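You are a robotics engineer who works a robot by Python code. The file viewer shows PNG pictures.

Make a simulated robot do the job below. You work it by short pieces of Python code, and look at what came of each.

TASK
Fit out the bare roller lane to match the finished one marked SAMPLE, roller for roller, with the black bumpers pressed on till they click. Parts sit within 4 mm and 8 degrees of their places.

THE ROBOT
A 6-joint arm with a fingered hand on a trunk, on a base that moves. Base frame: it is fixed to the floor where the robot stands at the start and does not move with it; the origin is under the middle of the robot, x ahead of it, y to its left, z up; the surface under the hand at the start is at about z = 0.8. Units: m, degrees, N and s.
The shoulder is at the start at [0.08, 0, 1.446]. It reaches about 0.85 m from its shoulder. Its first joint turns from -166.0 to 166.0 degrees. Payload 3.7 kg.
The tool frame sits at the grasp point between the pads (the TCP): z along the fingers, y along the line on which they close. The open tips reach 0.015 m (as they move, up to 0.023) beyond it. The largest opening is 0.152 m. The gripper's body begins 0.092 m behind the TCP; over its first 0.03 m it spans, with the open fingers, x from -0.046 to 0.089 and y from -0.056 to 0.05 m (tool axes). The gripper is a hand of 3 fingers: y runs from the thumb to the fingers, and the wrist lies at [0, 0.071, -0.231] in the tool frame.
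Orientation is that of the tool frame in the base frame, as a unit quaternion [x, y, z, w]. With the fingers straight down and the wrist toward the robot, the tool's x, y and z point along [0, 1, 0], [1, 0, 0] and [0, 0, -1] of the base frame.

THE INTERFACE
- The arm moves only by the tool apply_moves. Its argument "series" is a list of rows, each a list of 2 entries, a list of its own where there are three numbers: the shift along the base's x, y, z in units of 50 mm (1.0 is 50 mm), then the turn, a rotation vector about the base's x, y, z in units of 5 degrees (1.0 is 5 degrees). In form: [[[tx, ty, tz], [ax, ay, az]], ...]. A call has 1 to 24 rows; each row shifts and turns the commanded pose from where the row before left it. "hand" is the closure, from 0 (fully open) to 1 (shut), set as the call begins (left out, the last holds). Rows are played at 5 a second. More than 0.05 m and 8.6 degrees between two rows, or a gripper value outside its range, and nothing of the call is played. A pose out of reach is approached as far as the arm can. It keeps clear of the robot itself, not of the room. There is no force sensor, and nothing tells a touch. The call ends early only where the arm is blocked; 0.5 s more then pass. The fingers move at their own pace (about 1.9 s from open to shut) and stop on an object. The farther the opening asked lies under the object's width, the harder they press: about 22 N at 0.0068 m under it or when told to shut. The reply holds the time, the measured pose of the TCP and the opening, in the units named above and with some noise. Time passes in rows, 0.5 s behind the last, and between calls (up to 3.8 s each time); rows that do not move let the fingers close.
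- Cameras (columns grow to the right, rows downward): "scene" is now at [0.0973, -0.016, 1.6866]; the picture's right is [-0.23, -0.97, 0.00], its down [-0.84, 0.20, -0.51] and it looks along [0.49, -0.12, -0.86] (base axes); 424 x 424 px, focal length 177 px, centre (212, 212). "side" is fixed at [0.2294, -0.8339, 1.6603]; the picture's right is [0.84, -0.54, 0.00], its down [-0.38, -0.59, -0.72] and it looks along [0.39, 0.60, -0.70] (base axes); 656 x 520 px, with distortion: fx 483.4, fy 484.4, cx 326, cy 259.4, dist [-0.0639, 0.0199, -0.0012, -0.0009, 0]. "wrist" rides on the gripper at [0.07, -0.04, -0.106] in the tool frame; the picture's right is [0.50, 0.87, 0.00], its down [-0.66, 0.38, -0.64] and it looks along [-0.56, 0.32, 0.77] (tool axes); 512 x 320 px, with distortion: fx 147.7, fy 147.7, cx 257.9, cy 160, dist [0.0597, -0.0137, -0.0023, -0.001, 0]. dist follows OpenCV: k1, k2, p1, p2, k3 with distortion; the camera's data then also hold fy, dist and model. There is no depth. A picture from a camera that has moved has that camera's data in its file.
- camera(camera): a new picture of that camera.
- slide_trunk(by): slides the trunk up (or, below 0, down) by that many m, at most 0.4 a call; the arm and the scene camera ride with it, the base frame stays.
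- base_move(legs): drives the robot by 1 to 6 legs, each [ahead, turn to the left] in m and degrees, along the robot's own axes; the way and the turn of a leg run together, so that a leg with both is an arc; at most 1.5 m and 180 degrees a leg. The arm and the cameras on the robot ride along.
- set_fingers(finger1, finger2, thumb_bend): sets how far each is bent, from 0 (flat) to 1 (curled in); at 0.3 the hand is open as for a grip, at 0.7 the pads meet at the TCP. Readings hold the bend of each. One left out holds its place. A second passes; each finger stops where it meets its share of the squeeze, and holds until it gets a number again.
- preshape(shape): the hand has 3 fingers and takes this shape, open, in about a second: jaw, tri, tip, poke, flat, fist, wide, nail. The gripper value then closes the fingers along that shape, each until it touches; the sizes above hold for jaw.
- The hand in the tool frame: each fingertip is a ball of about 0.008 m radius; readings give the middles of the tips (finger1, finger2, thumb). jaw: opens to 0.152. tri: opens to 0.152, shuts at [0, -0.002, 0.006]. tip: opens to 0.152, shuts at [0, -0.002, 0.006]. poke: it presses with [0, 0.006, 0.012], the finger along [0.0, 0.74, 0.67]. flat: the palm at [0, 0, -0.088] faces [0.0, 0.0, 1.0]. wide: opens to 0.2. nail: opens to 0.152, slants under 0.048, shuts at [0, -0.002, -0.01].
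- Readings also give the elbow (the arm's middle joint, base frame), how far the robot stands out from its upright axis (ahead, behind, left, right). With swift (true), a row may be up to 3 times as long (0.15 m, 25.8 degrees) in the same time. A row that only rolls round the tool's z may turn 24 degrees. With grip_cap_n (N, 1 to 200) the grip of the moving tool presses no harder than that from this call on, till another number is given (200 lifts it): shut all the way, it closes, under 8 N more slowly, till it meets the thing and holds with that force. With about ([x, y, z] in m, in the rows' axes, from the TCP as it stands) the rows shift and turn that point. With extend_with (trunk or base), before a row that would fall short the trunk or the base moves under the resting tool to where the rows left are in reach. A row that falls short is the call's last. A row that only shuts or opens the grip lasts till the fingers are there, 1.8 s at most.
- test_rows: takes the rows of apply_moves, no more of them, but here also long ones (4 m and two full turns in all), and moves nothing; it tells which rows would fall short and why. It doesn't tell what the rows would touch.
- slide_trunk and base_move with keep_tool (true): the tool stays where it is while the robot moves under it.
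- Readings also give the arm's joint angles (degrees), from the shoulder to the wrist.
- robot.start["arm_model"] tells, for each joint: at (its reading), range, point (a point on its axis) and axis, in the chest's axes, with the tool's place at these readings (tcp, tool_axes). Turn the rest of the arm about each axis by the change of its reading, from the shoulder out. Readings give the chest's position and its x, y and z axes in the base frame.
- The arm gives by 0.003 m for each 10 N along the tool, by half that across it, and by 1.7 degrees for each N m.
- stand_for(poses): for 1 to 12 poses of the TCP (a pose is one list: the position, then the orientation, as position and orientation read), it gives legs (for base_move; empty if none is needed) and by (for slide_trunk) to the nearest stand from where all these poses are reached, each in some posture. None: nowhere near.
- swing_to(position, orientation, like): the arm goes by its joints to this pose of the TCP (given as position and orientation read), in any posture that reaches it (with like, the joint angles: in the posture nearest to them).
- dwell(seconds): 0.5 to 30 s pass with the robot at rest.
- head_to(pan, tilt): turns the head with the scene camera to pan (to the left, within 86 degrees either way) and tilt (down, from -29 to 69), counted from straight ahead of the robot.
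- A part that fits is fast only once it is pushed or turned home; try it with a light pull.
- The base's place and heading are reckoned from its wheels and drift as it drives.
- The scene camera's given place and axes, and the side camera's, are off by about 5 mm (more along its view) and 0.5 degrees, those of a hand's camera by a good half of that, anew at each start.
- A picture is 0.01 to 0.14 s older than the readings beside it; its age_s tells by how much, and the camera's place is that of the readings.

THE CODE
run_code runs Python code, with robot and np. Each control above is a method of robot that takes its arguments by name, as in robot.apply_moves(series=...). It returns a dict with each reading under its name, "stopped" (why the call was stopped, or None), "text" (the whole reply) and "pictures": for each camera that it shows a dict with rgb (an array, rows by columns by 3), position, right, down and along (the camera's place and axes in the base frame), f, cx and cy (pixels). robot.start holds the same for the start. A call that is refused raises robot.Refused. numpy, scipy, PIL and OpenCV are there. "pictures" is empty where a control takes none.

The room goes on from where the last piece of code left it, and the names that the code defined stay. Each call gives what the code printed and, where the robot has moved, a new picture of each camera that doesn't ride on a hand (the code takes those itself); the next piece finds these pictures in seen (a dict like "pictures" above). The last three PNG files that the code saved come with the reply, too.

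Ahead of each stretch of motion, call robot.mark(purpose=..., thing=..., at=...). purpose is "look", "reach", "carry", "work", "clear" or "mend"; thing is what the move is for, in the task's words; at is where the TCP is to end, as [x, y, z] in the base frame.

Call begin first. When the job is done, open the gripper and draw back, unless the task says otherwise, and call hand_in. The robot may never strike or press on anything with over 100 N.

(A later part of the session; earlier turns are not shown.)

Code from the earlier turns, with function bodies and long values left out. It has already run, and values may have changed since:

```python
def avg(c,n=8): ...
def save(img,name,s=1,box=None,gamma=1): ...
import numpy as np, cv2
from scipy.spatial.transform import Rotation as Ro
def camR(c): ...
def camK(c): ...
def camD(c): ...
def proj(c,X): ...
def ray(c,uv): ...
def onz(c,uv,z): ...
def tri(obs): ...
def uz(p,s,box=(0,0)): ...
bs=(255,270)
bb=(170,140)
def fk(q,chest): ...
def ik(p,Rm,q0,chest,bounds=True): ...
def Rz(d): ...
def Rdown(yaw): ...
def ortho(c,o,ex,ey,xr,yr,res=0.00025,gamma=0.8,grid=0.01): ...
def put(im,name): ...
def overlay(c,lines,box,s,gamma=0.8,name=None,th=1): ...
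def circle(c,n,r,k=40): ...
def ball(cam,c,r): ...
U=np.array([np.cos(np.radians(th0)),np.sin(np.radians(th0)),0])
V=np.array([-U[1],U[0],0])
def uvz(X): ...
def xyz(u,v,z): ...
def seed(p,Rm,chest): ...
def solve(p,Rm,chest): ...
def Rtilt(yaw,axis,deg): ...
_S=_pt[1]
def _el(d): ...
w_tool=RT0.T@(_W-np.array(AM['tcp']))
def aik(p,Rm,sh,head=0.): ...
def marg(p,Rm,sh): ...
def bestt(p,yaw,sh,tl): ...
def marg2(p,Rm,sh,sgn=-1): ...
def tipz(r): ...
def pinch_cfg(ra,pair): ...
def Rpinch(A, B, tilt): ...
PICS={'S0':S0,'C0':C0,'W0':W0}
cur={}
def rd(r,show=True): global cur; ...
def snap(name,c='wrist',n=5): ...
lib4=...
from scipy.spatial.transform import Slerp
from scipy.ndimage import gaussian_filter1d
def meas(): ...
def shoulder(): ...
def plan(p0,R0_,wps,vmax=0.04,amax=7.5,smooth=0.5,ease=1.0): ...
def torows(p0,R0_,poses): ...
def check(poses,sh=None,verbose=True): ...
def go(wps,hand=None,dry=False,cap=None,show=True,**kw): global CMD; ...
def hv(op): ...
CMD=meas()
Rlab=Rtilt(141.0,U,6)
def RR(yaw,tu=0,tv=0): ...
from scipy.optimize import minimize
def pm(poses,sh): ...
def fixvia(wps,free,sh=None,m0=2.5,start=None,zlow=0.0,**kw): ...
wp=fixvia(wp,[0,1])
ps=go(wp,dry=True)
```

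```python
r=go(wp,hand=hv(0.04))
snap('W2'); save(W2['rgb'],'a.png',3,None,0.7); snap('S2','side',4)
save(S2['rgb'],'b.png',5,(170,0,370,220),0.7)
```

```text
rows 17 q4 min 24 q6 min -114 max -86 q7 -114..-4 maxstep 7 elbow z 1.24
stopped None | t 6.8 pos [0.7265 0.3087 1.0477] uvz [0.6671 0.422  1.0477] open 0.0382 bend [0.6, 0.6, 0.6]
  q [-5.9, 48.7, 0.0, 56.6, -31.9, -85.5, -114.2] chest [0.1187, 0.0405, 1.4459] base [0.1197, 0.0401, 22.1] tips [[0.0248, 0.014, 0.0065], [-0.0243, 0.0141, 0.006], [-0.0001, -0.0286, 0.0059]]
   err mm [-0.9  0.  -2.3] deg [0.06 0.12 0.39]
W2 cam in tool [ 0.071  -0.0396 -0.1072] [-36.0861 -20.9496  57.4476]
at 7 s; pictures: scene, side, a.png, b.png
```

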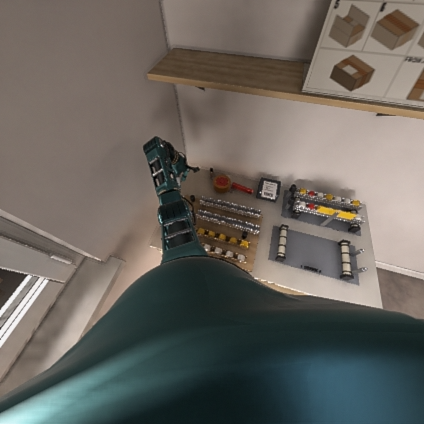

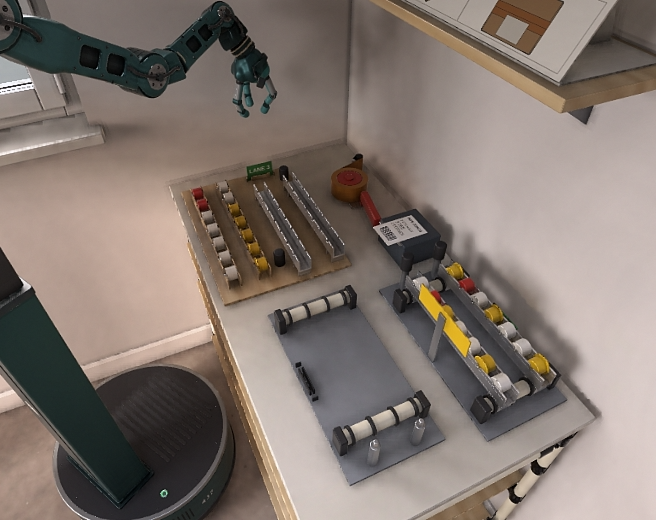

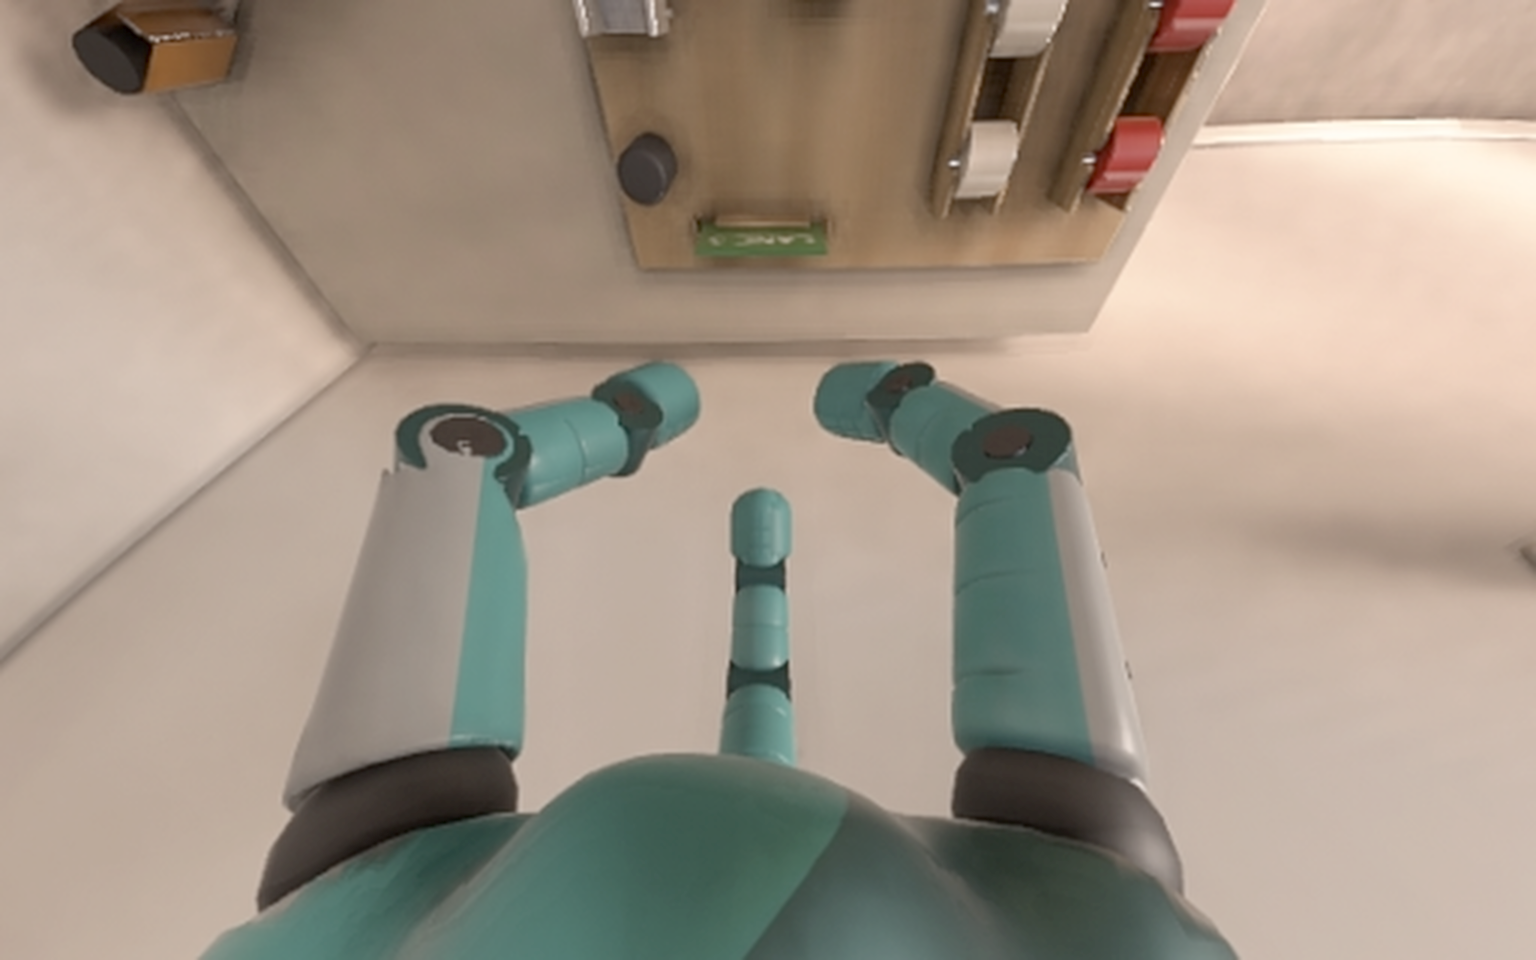

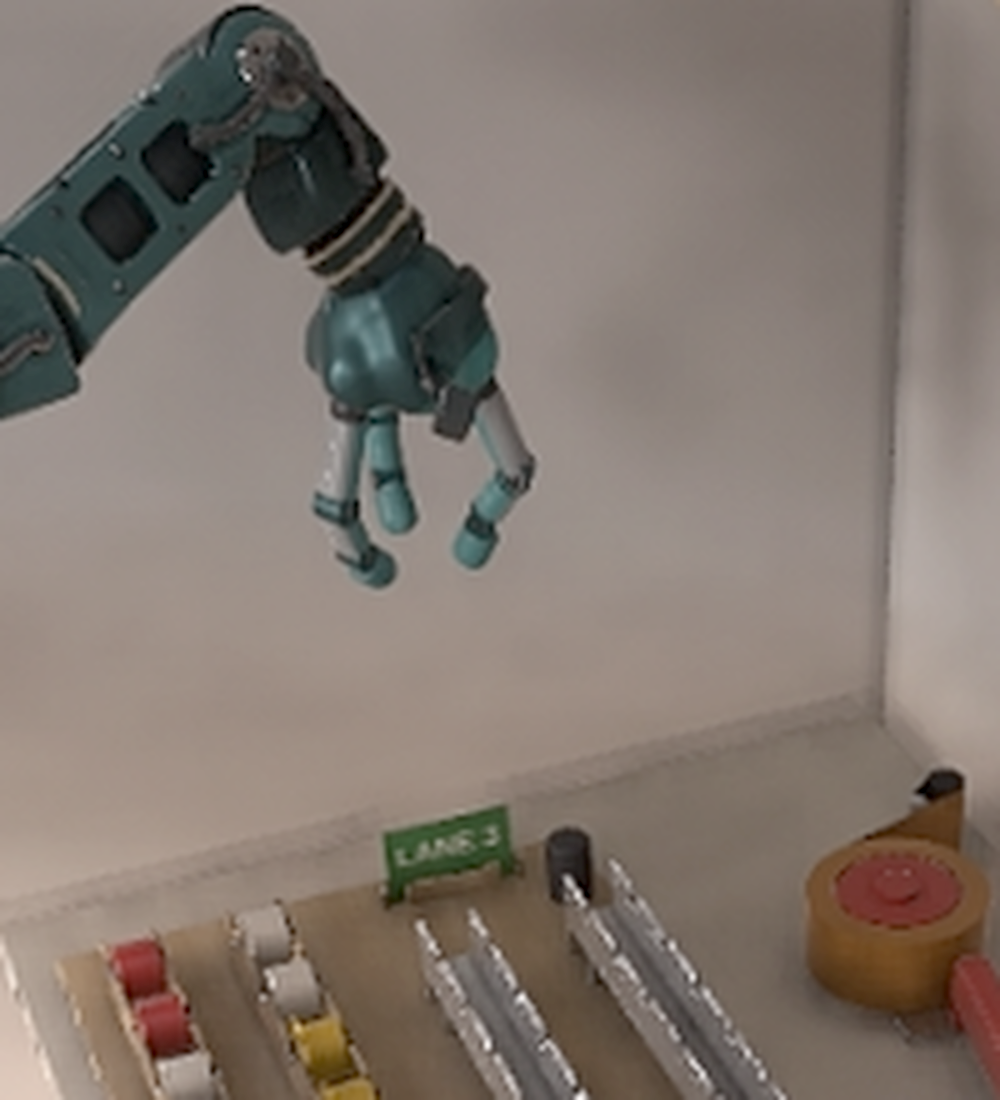

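```python
r=rd(robot.slide_trunk(by=-0.145))
CMD=(CMD[0]+np.array([0,0,-0.145]),CMD[1])
snap('W3'); save(W3['rgb'],'a.png',3,None,0.7); snap('S3','side',6); snap('C3','scene',6)
save(S3['rgb'],'b.png',7,(170,80,370,240),0.7)
save(C3['rgb'],'c.png',6,(150,130,410,300),0.8)
```

```text
stopped None | t 9.0 pos [0.7272 0.3076 0.9056] uvz [0.6679 0.4211 0.9056] open 0.0382 bend [0.6, 0.6, 0.6]
  q [-5.9, 48.7, 0.0, 56.8, -31.9, -85.7, -114.1] chest [0.1174, 0.0397, 1.302] base [0.1197, 0.0401, 22.1] tips [[0.0248, 0.014, 0.0065], [-0.0243, 0.0141, 0.006], [-0.0001, -0.0286, 0.0059]]
W3 cam in tool [ 0.071  -0.0378 -0.1067] [-36.1864 -20.917   57.455 ]
at 9 s; pictures: scene, side, a.png, b.png, c.png
```

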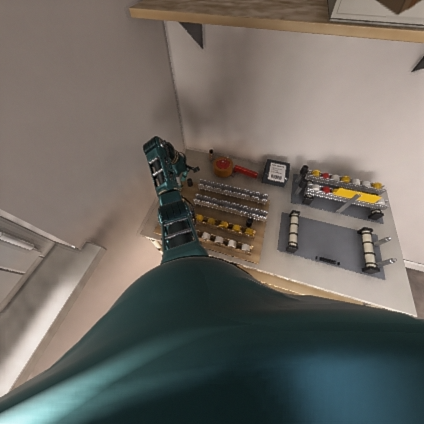

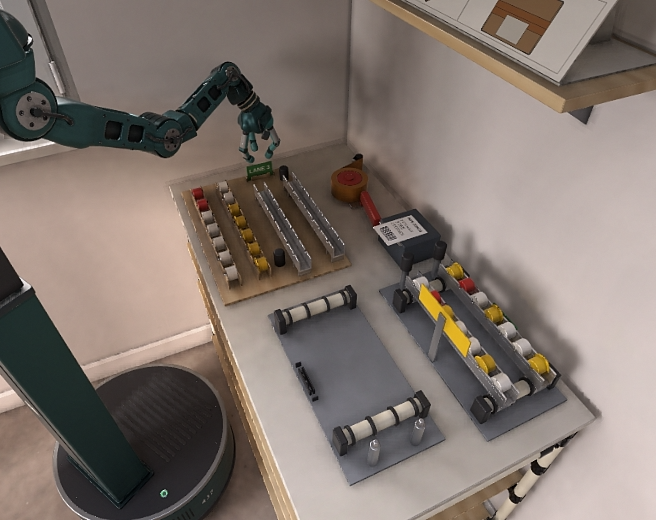

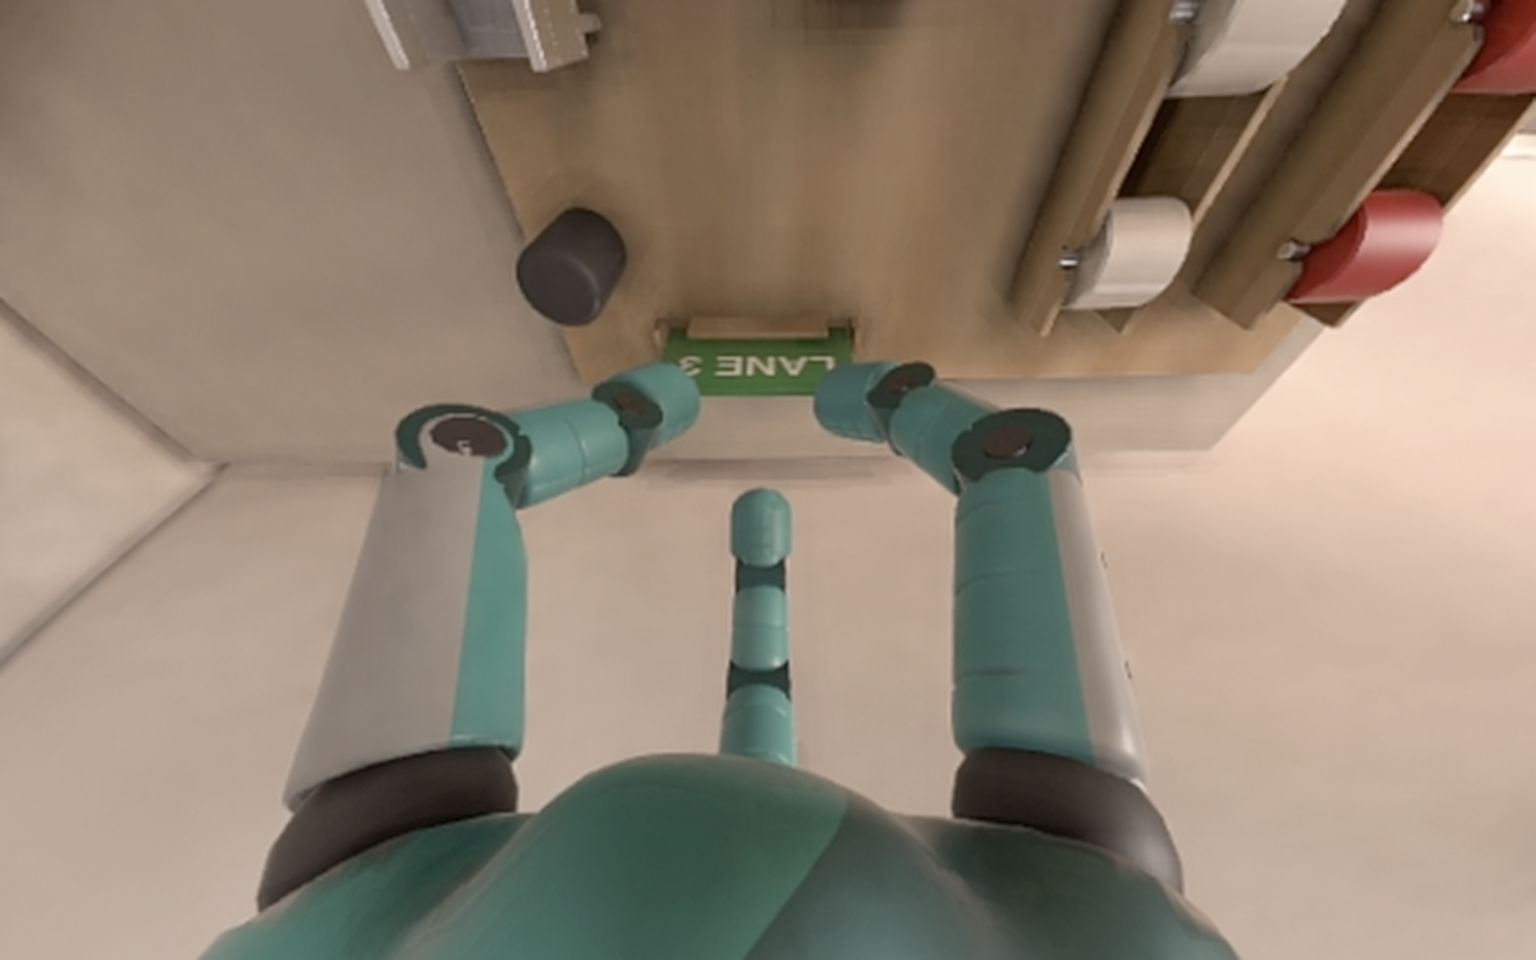

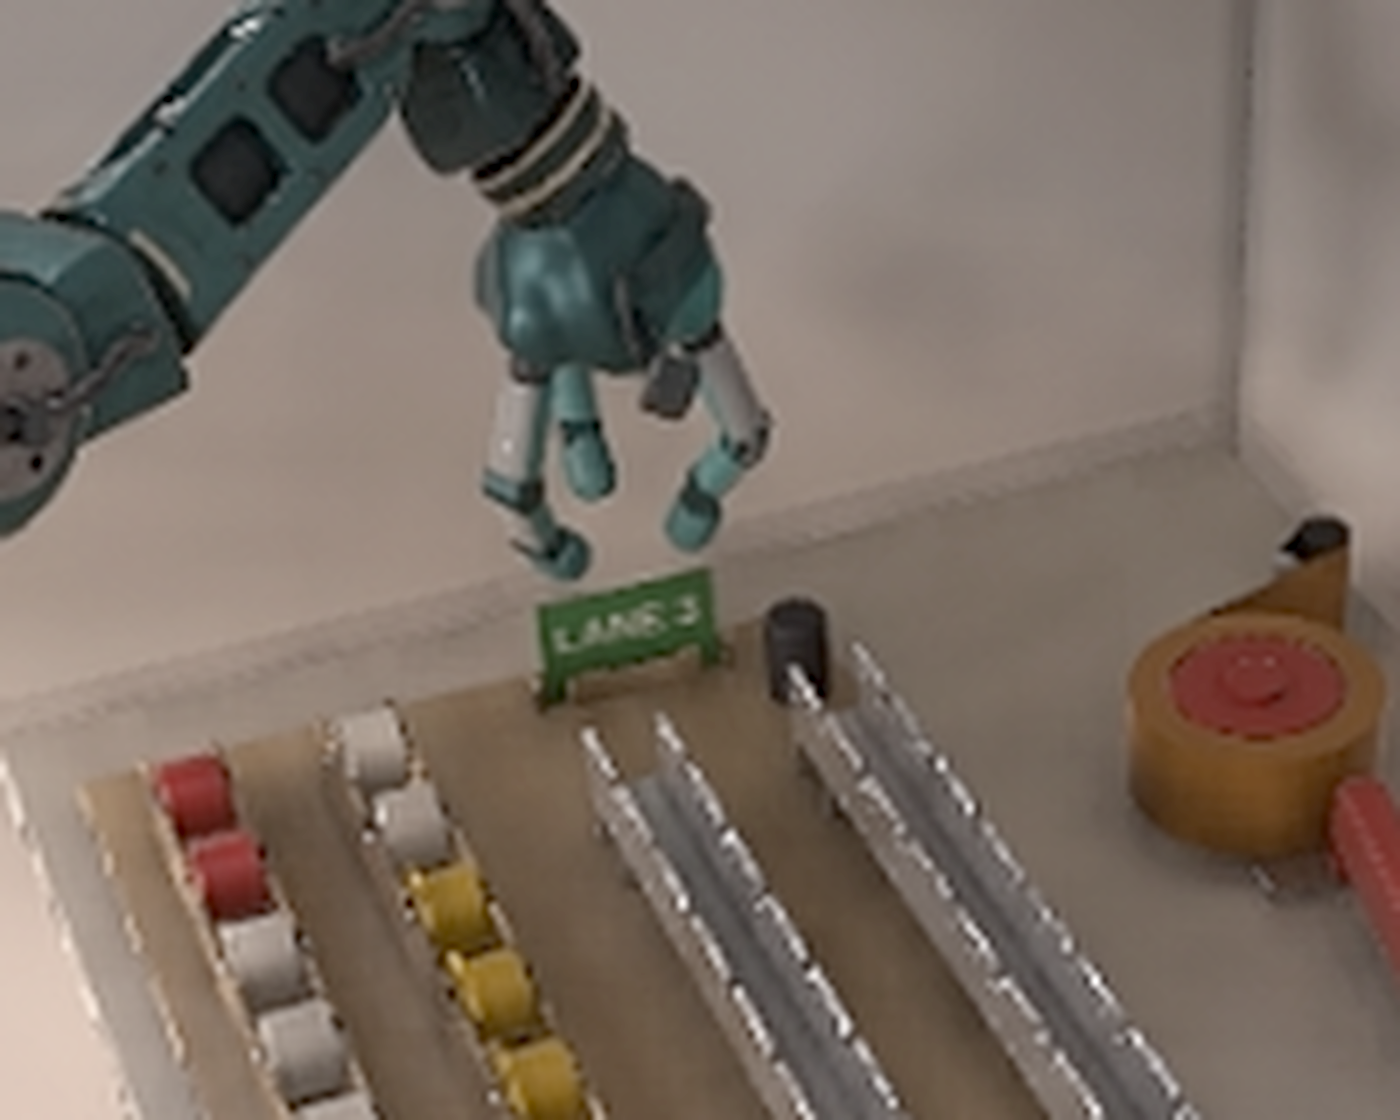

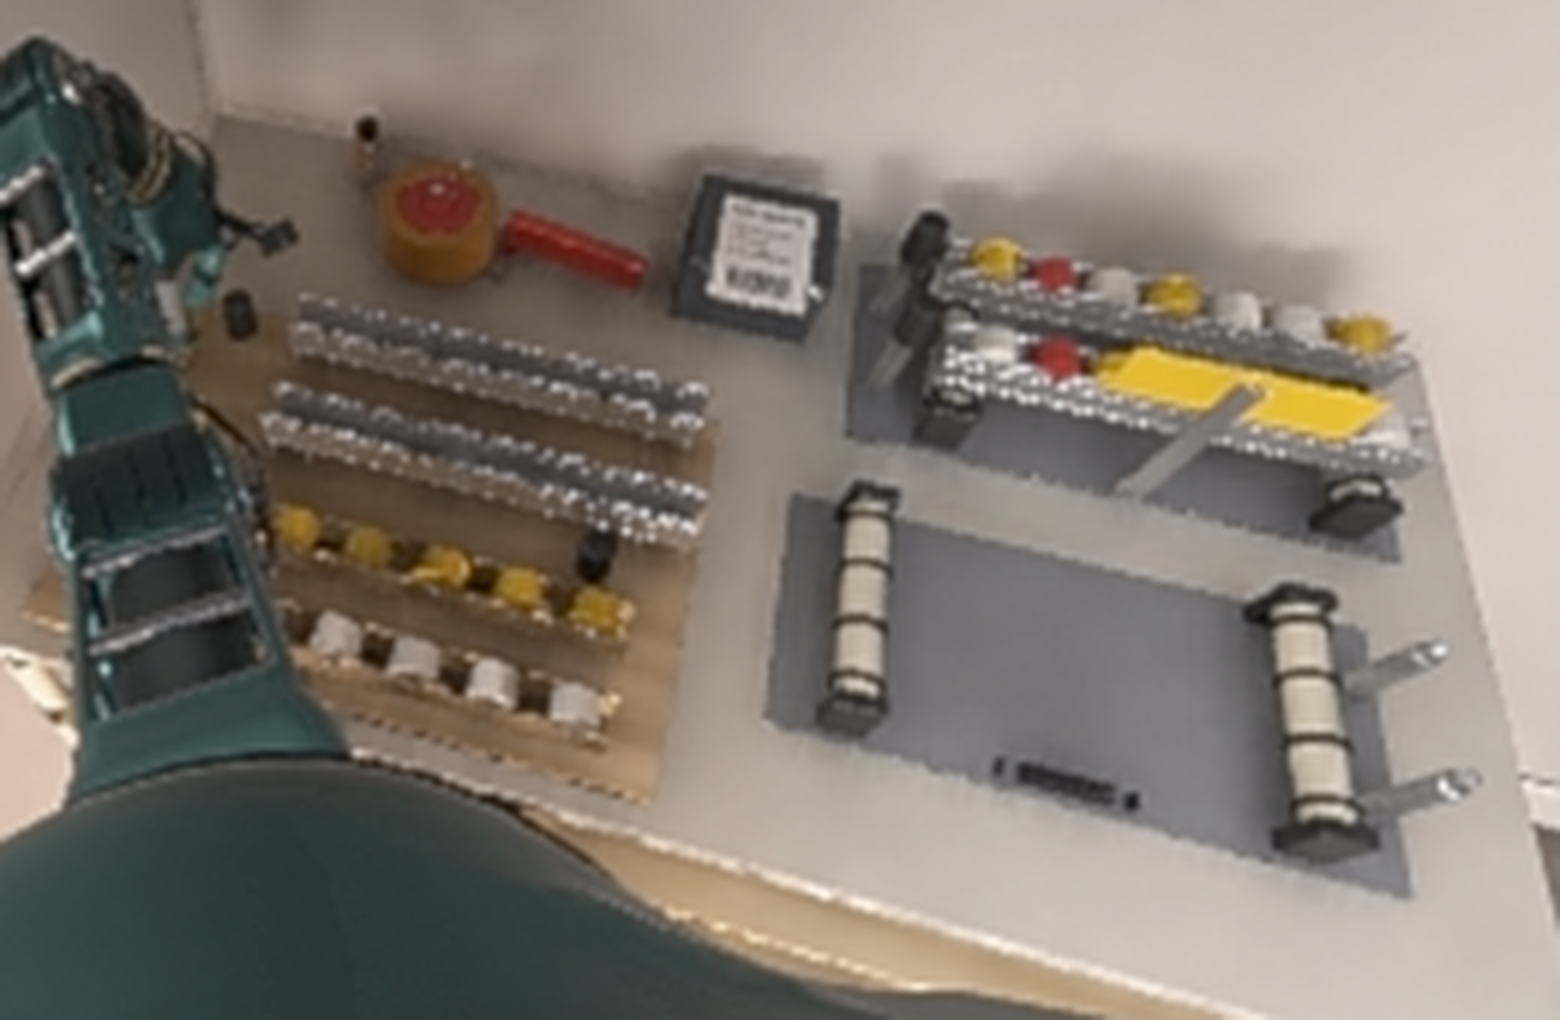

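```python
print(W2['position'],W3['position'],W2['along'],W3['along'])
lib5=r'''
CAMP=np.array([0.07,-0.04,-0.106])
CAMR=Ro.from_rotvec([-36.25,-20.93,57.45],degrees=True).as_matrix()   # columns right,down,along in tool
def tcp_from_cam(c):
    Rt_=camR(c).T@CAMR.T
    return c['position']-Rt_@CAMP,Rt_
def adj(c,d,dw=None):
    "camera moved by d[:3] (m, own axes) and turned by d[3:] (rad, own axes); dw: world shift,yaw about centre"
    R_=camR(c).T; q=dict(c)
    pos=c['position']+R_@d[:3]; R_=R_@Ro.from_rotvec(d[3:6]).as_matrix()
    if dw is not None:
        Rw=Ro.from_rotvec([0,0,dw[2]]).as_matrix(); o=np.array([0.6,0,0]); pos=Rw@(pos-o)+o+np.array([dw[0],dw[1],0]); R_=Rw@R_
    q['position']=pos; q['right'],q['down'],q['along']=R_.T
    return q
def sheet(items,name,half=12,s=10,cols=6,gamma=0.7):
    "items: (label,cam,uv_centre,[marks])"
    tiles=[]
    for it in items:
        lab,c,uv=it[:3]; uv=np.array(uv,float); n=2*half*s
        M=np.array([[1/s,0,uv[0]-half],[0,1/s,uv[1]-half]])
        t=cv2.warpAffine(c['rgb'],M,(n,n),flags=cv2.INTER_CUBIC|cv2.WARP_INVERSE_MAP)
        t=t.astype(np.float32); lo,hi=np.percentile(t,0.5),np.percentile(t,99.8); t=np.clip((t-lo*0.7)/(hi-lo*0.7+1),0,1)
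        t=(255*t**gamma).astype(np.uint8).copy(); m=half*s
        for a,b in [((m-22,m),(m-7,m)),((m+7,m),(m+22,m)),((m,m-22),(m,m-7)),((m,m+7),(m,m+22))]: cv2.line(t,a,b,(0,255,0),1)
        cv2.putText(t,lab,(3,14),0,0.5,(255,0,255),1); t[-1]=0; t[:,-1]=0
        tiles.append(t)
    while len(tiles)%cols: tiles.append(tiles[0]*0)
    put(np.vstack([np.hstack(tiles[i:i+cols]) for i in range(0,len(tiles),cols)]),name)
'''
open('lib5.py','w').write(lib5); exec(lib5)
OBS={}
def ob(view,s,box,**kw):
    for k,p in kw.items(): OBS[(view,k)]=uz(p,s,box)
ob('W1',3,(0,0),bL=(985,535),a27n=(833,160),a26n=(697,251),a16f=(620,126),a15f=(503,222),a25n=(586,324),a24n=(492,383),t2nL=(910,122),t2fL=(935,216),FnL=(893,568),FfL=(906,596),NnL=(820,466),NfL=(827,506),labn=(1026,378),trNR=(48,405),plNL=(183,532))
ob('W2',3,(0,0),bL=(644,174),a27f=(950,164),a26f=(987,9),a17f=(1084,160),a16f=(1150,6),labf=(697,255),labn=(828,252),trFL=(640,268),trNL=(1100,260),tbNL=(1088,331),FfL=(585,35),FnL=(652,35),t2fL=(943,217),t2nL=(997,214),t1fL=(1072,211),t1nL=(1123,210))
ob('W3',3,(0,0),bL=(558,283),a27f=(1062,261),a26f=(1172,10),a17f=(1284,251),a16f=(1455,10),trNL=(1255,371),tbNL=(1210,448),FfL=(403,68),FnL=(540,70),t2fL=(1043,334),t2nL=(1123,331),t1fL=(1248,328),t1nL=(1336,326))
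ob('S1',7,bb,bL=(797,197),FnL=(793,247),FfL=(858,226),NnL=(587,311),NfL=(660,293),labn=(538,188),labf=(709,150),trNL=(78,362),trNR=(388,1155),trFR=(1270,872),t2nL=(327,298),t2fL=(388,283),t1nL=(140,345),t1fL=(208,330),NnR=(900,850),NfR=(988,828),FnR=(1142,752),FfR=(1218,730),bR=(765,785))
ob('S1',6,bs,plNL=(78,272),plNR=(572,1292),plFR=(1142,1018),p1=(718,1035),p2=(994,905))
ob('W0',3,(0,0),trNR=(492,358),plNL=(594,498),plFL=(808,603),bR=(830,470),NnR=(788,582),NfR=(826,596),FnR=(908,622),FfR=(936,641),a24n=(897,178))
del OBS[('W0','a24n')]
ob('C3',6,(150,130),plNL=(765,717),plNR=(1411,897),plFL=(793,492),plFR=(1366,630),p1=(1466,780),p2=(1436,652),trNR=(652,803),trNL=(22,617),bL=(236,303),bR=(598,541),FfL=(304,298),NnL=(268,421),FfR=(708,388),NnR=(700,524))
items=[(v+' '+k,PICS[v],p) for (v,k),p in OBS.items()]
sheet(items[:30],'a.png',half=10,s=12); sheet(items[30:60],'b.png',half=10,s=12); sheet(items[60:91],'c.png',half=10,s=12)
print(len(items))
```

```text
[0.7117 0.2178 1.1458] [0.7106 0.2178 1.0031] [ 0.1079  0.7106 -0.6954] [ 0.1094  0.712  -0.6936]
91
at 9 s; pictures: a.png, b.png, c.png
```

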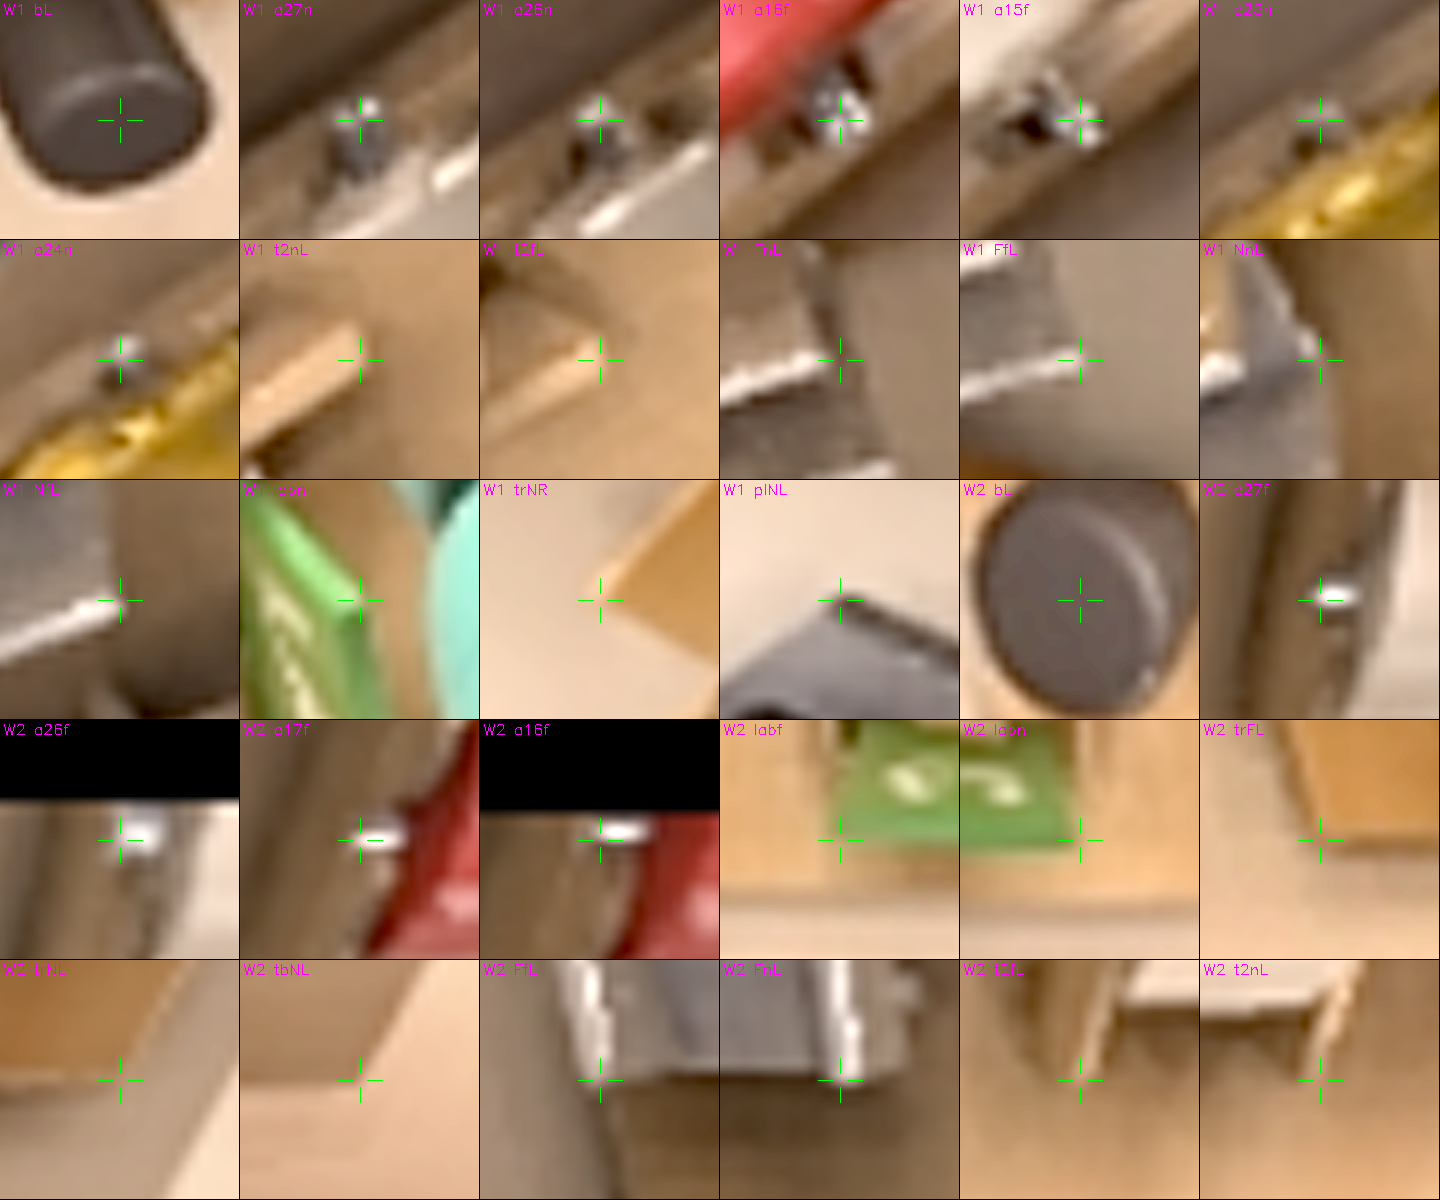

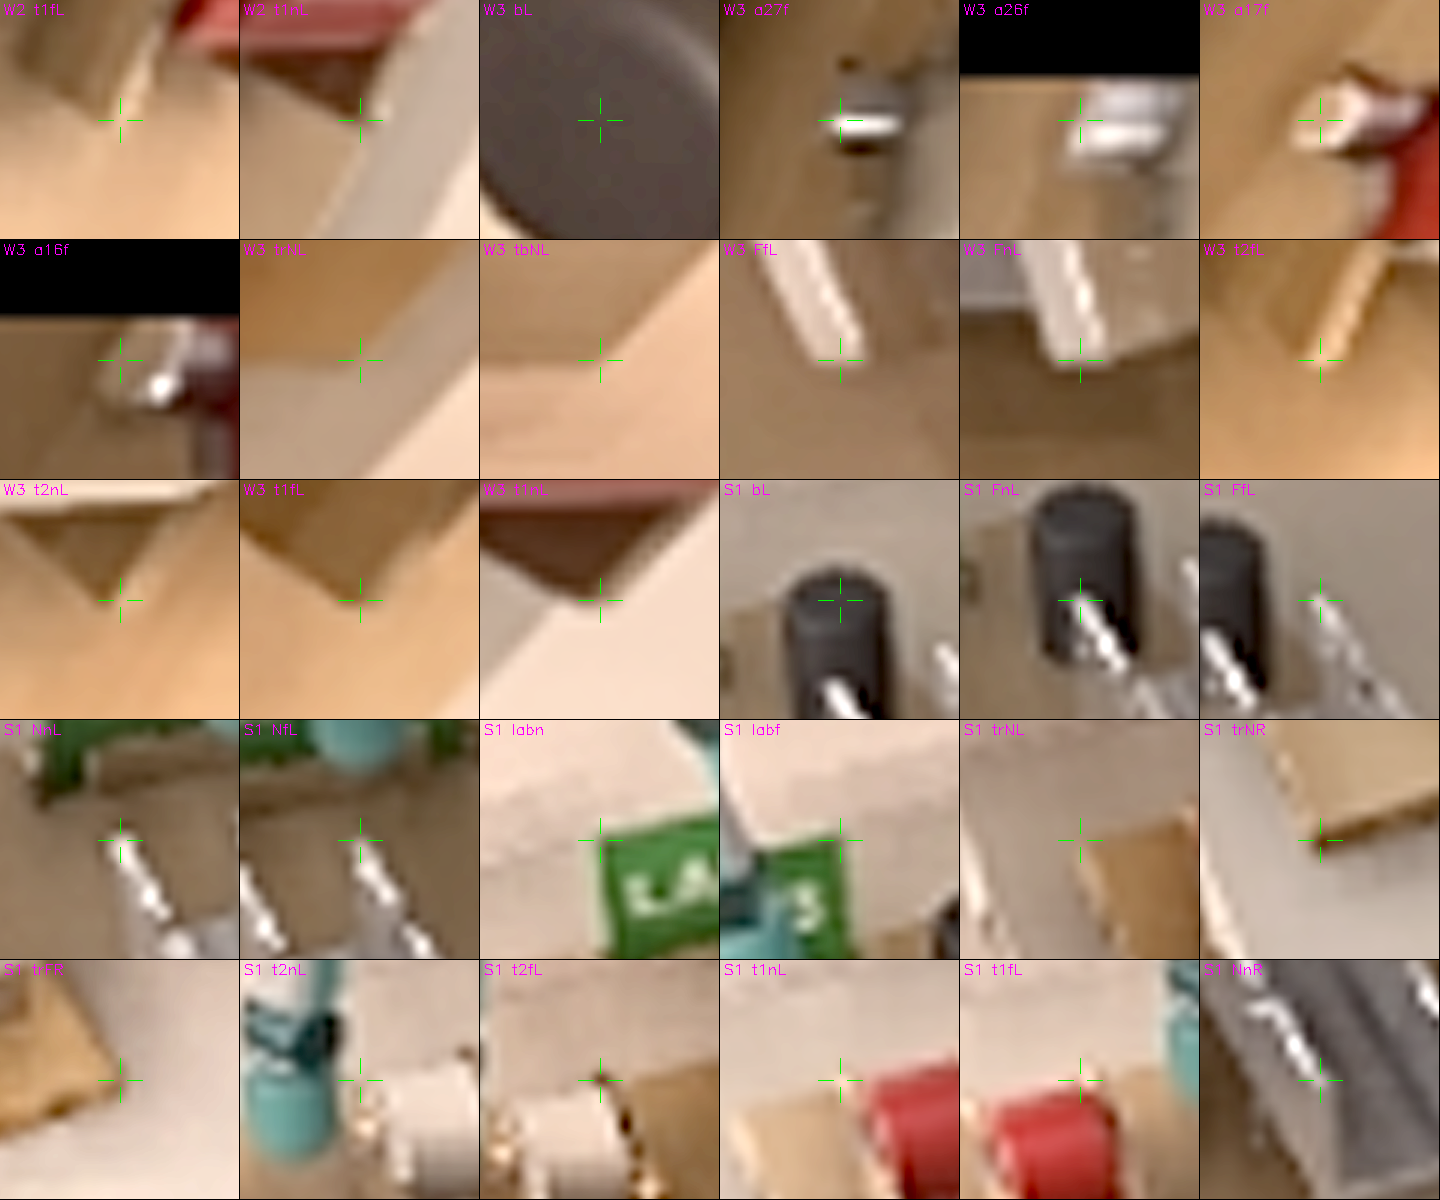

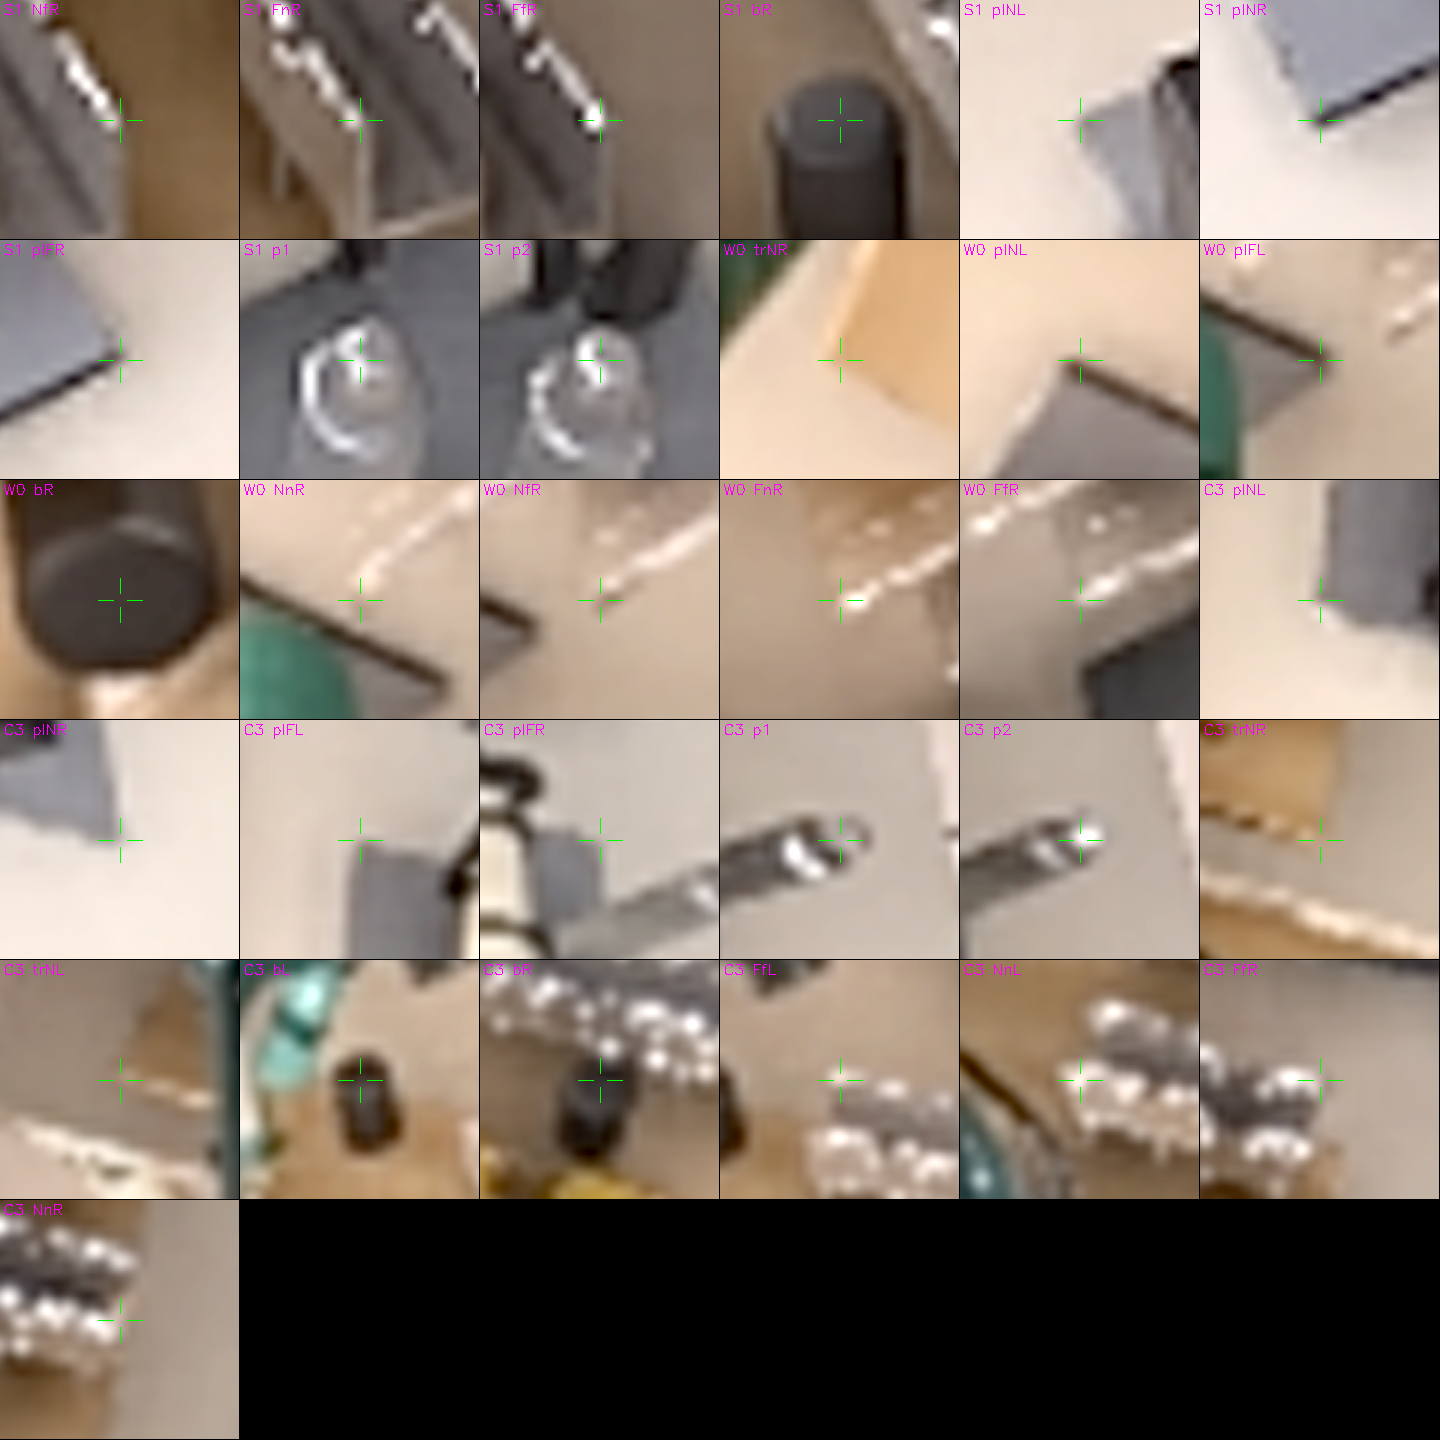

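```python
def corr(view,s=12,**kw):
    for k,d in kw.items(): OBS[(view,k)]=OBS[(view,k)]+np.array(d)/s
corr('W1',bL=(0,8),a27n=(-3,-14),a26n=(0,-6),a16f=(3,3),a15f=(6,3),a25n=(0,-6),a24n=(0,-10),t2nL=(2,-18),t2fL=(0,-8),FnL=(-12,-2),FfL=(0,-2),NnL=(-76,4),NfL=(0,4),labn=(-5,2),plNL=(0,8))
corr('W2',bL=(-12,5),FfL=(0,2),FnL=(4,3),labf=(-3,2),labn=(-3,3),trFL=(0,6),trNL=(0,4),tbNL=(0,3),t1nL=(8,3),t1fL=(0,5))
corr('W3',a27f=(-4,-8),a17f=(0,-3),a16f=(10,-3),FfL=(3,3),FnL=(2,5),t1fL=(0,10),t1nL=(8,10),t2nL=(8,8),t2fL=(0,6),trNL=(0,5),tbNL=(0,3))
corr('S1',bL=(-3,4),bR=(-3,0)); corr('W0',plNL=(-8,10),plFL=(3,3),NnR=(0,-12))
from scipy.ndimage import map_coordinates
def tealness(c):
    im=c['rgb'].astype(np.float32); return (im[...,1]-im[...,0])/(im.sum(-1)/3+20)
def outline(c,cen,angs,r0,r1):
    T=tealness(c); out=[]
    for a in angs:
        d=np.array([np.cos(np.radians(a)),-np.sin(np.radians(a))]); rs=np.arange(r0,r1,0.1); Pp=np.array(cen)+rs[:,None]*d
        v=gaussian_filter1d(map_coordinates(T,[Pp[:,1],Pp[:,0]],order=1),5); g=np.gradient(v); out.append(Pp[np.argmin(g)])
    return np.array(out)
TO={}
TO[('W2',2)]=outline(W2,uz((668,397),3),np.arange(-50,100,10),6,16)
TO[('W2',0)]=outline(W2,uz((846,400),3),np.arange(90,230,10),6,16)
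TO[('W2',1)]=outline(W2,uz((761,519),3),np.arange(0,181,10),6,16)
TO[('W1',2)]=outline(W1,uz((425,297),3),np.arange(40,140,10),10,26)
TO[('W1',0)]=outline(W1,uz((1083,298),3),np.arange(40,140,10),10,26)
TO[('W1',1)]=outline(W1,uz((763,612),3),np.arange(0,181,10),4,12)
ims=[]
for v,box in (('W2',(190,105,320,200)),('W1',(105,70,395,220))):
    s=10 if v=='W2' else 5
    im=overlay(PICS[v],[],box,s)
    for (vv,i),pp in TO.items():
        if vv==v:
            for p in pp: cv2.circle(im,tuple(((p-box[:2]+0.5)*s-0.5).round().astype(int)),2,(255,0,0),-1)
    put(im,v+'.png')
```

```text
at 9 s; pictures: W2.png, W1.png
```

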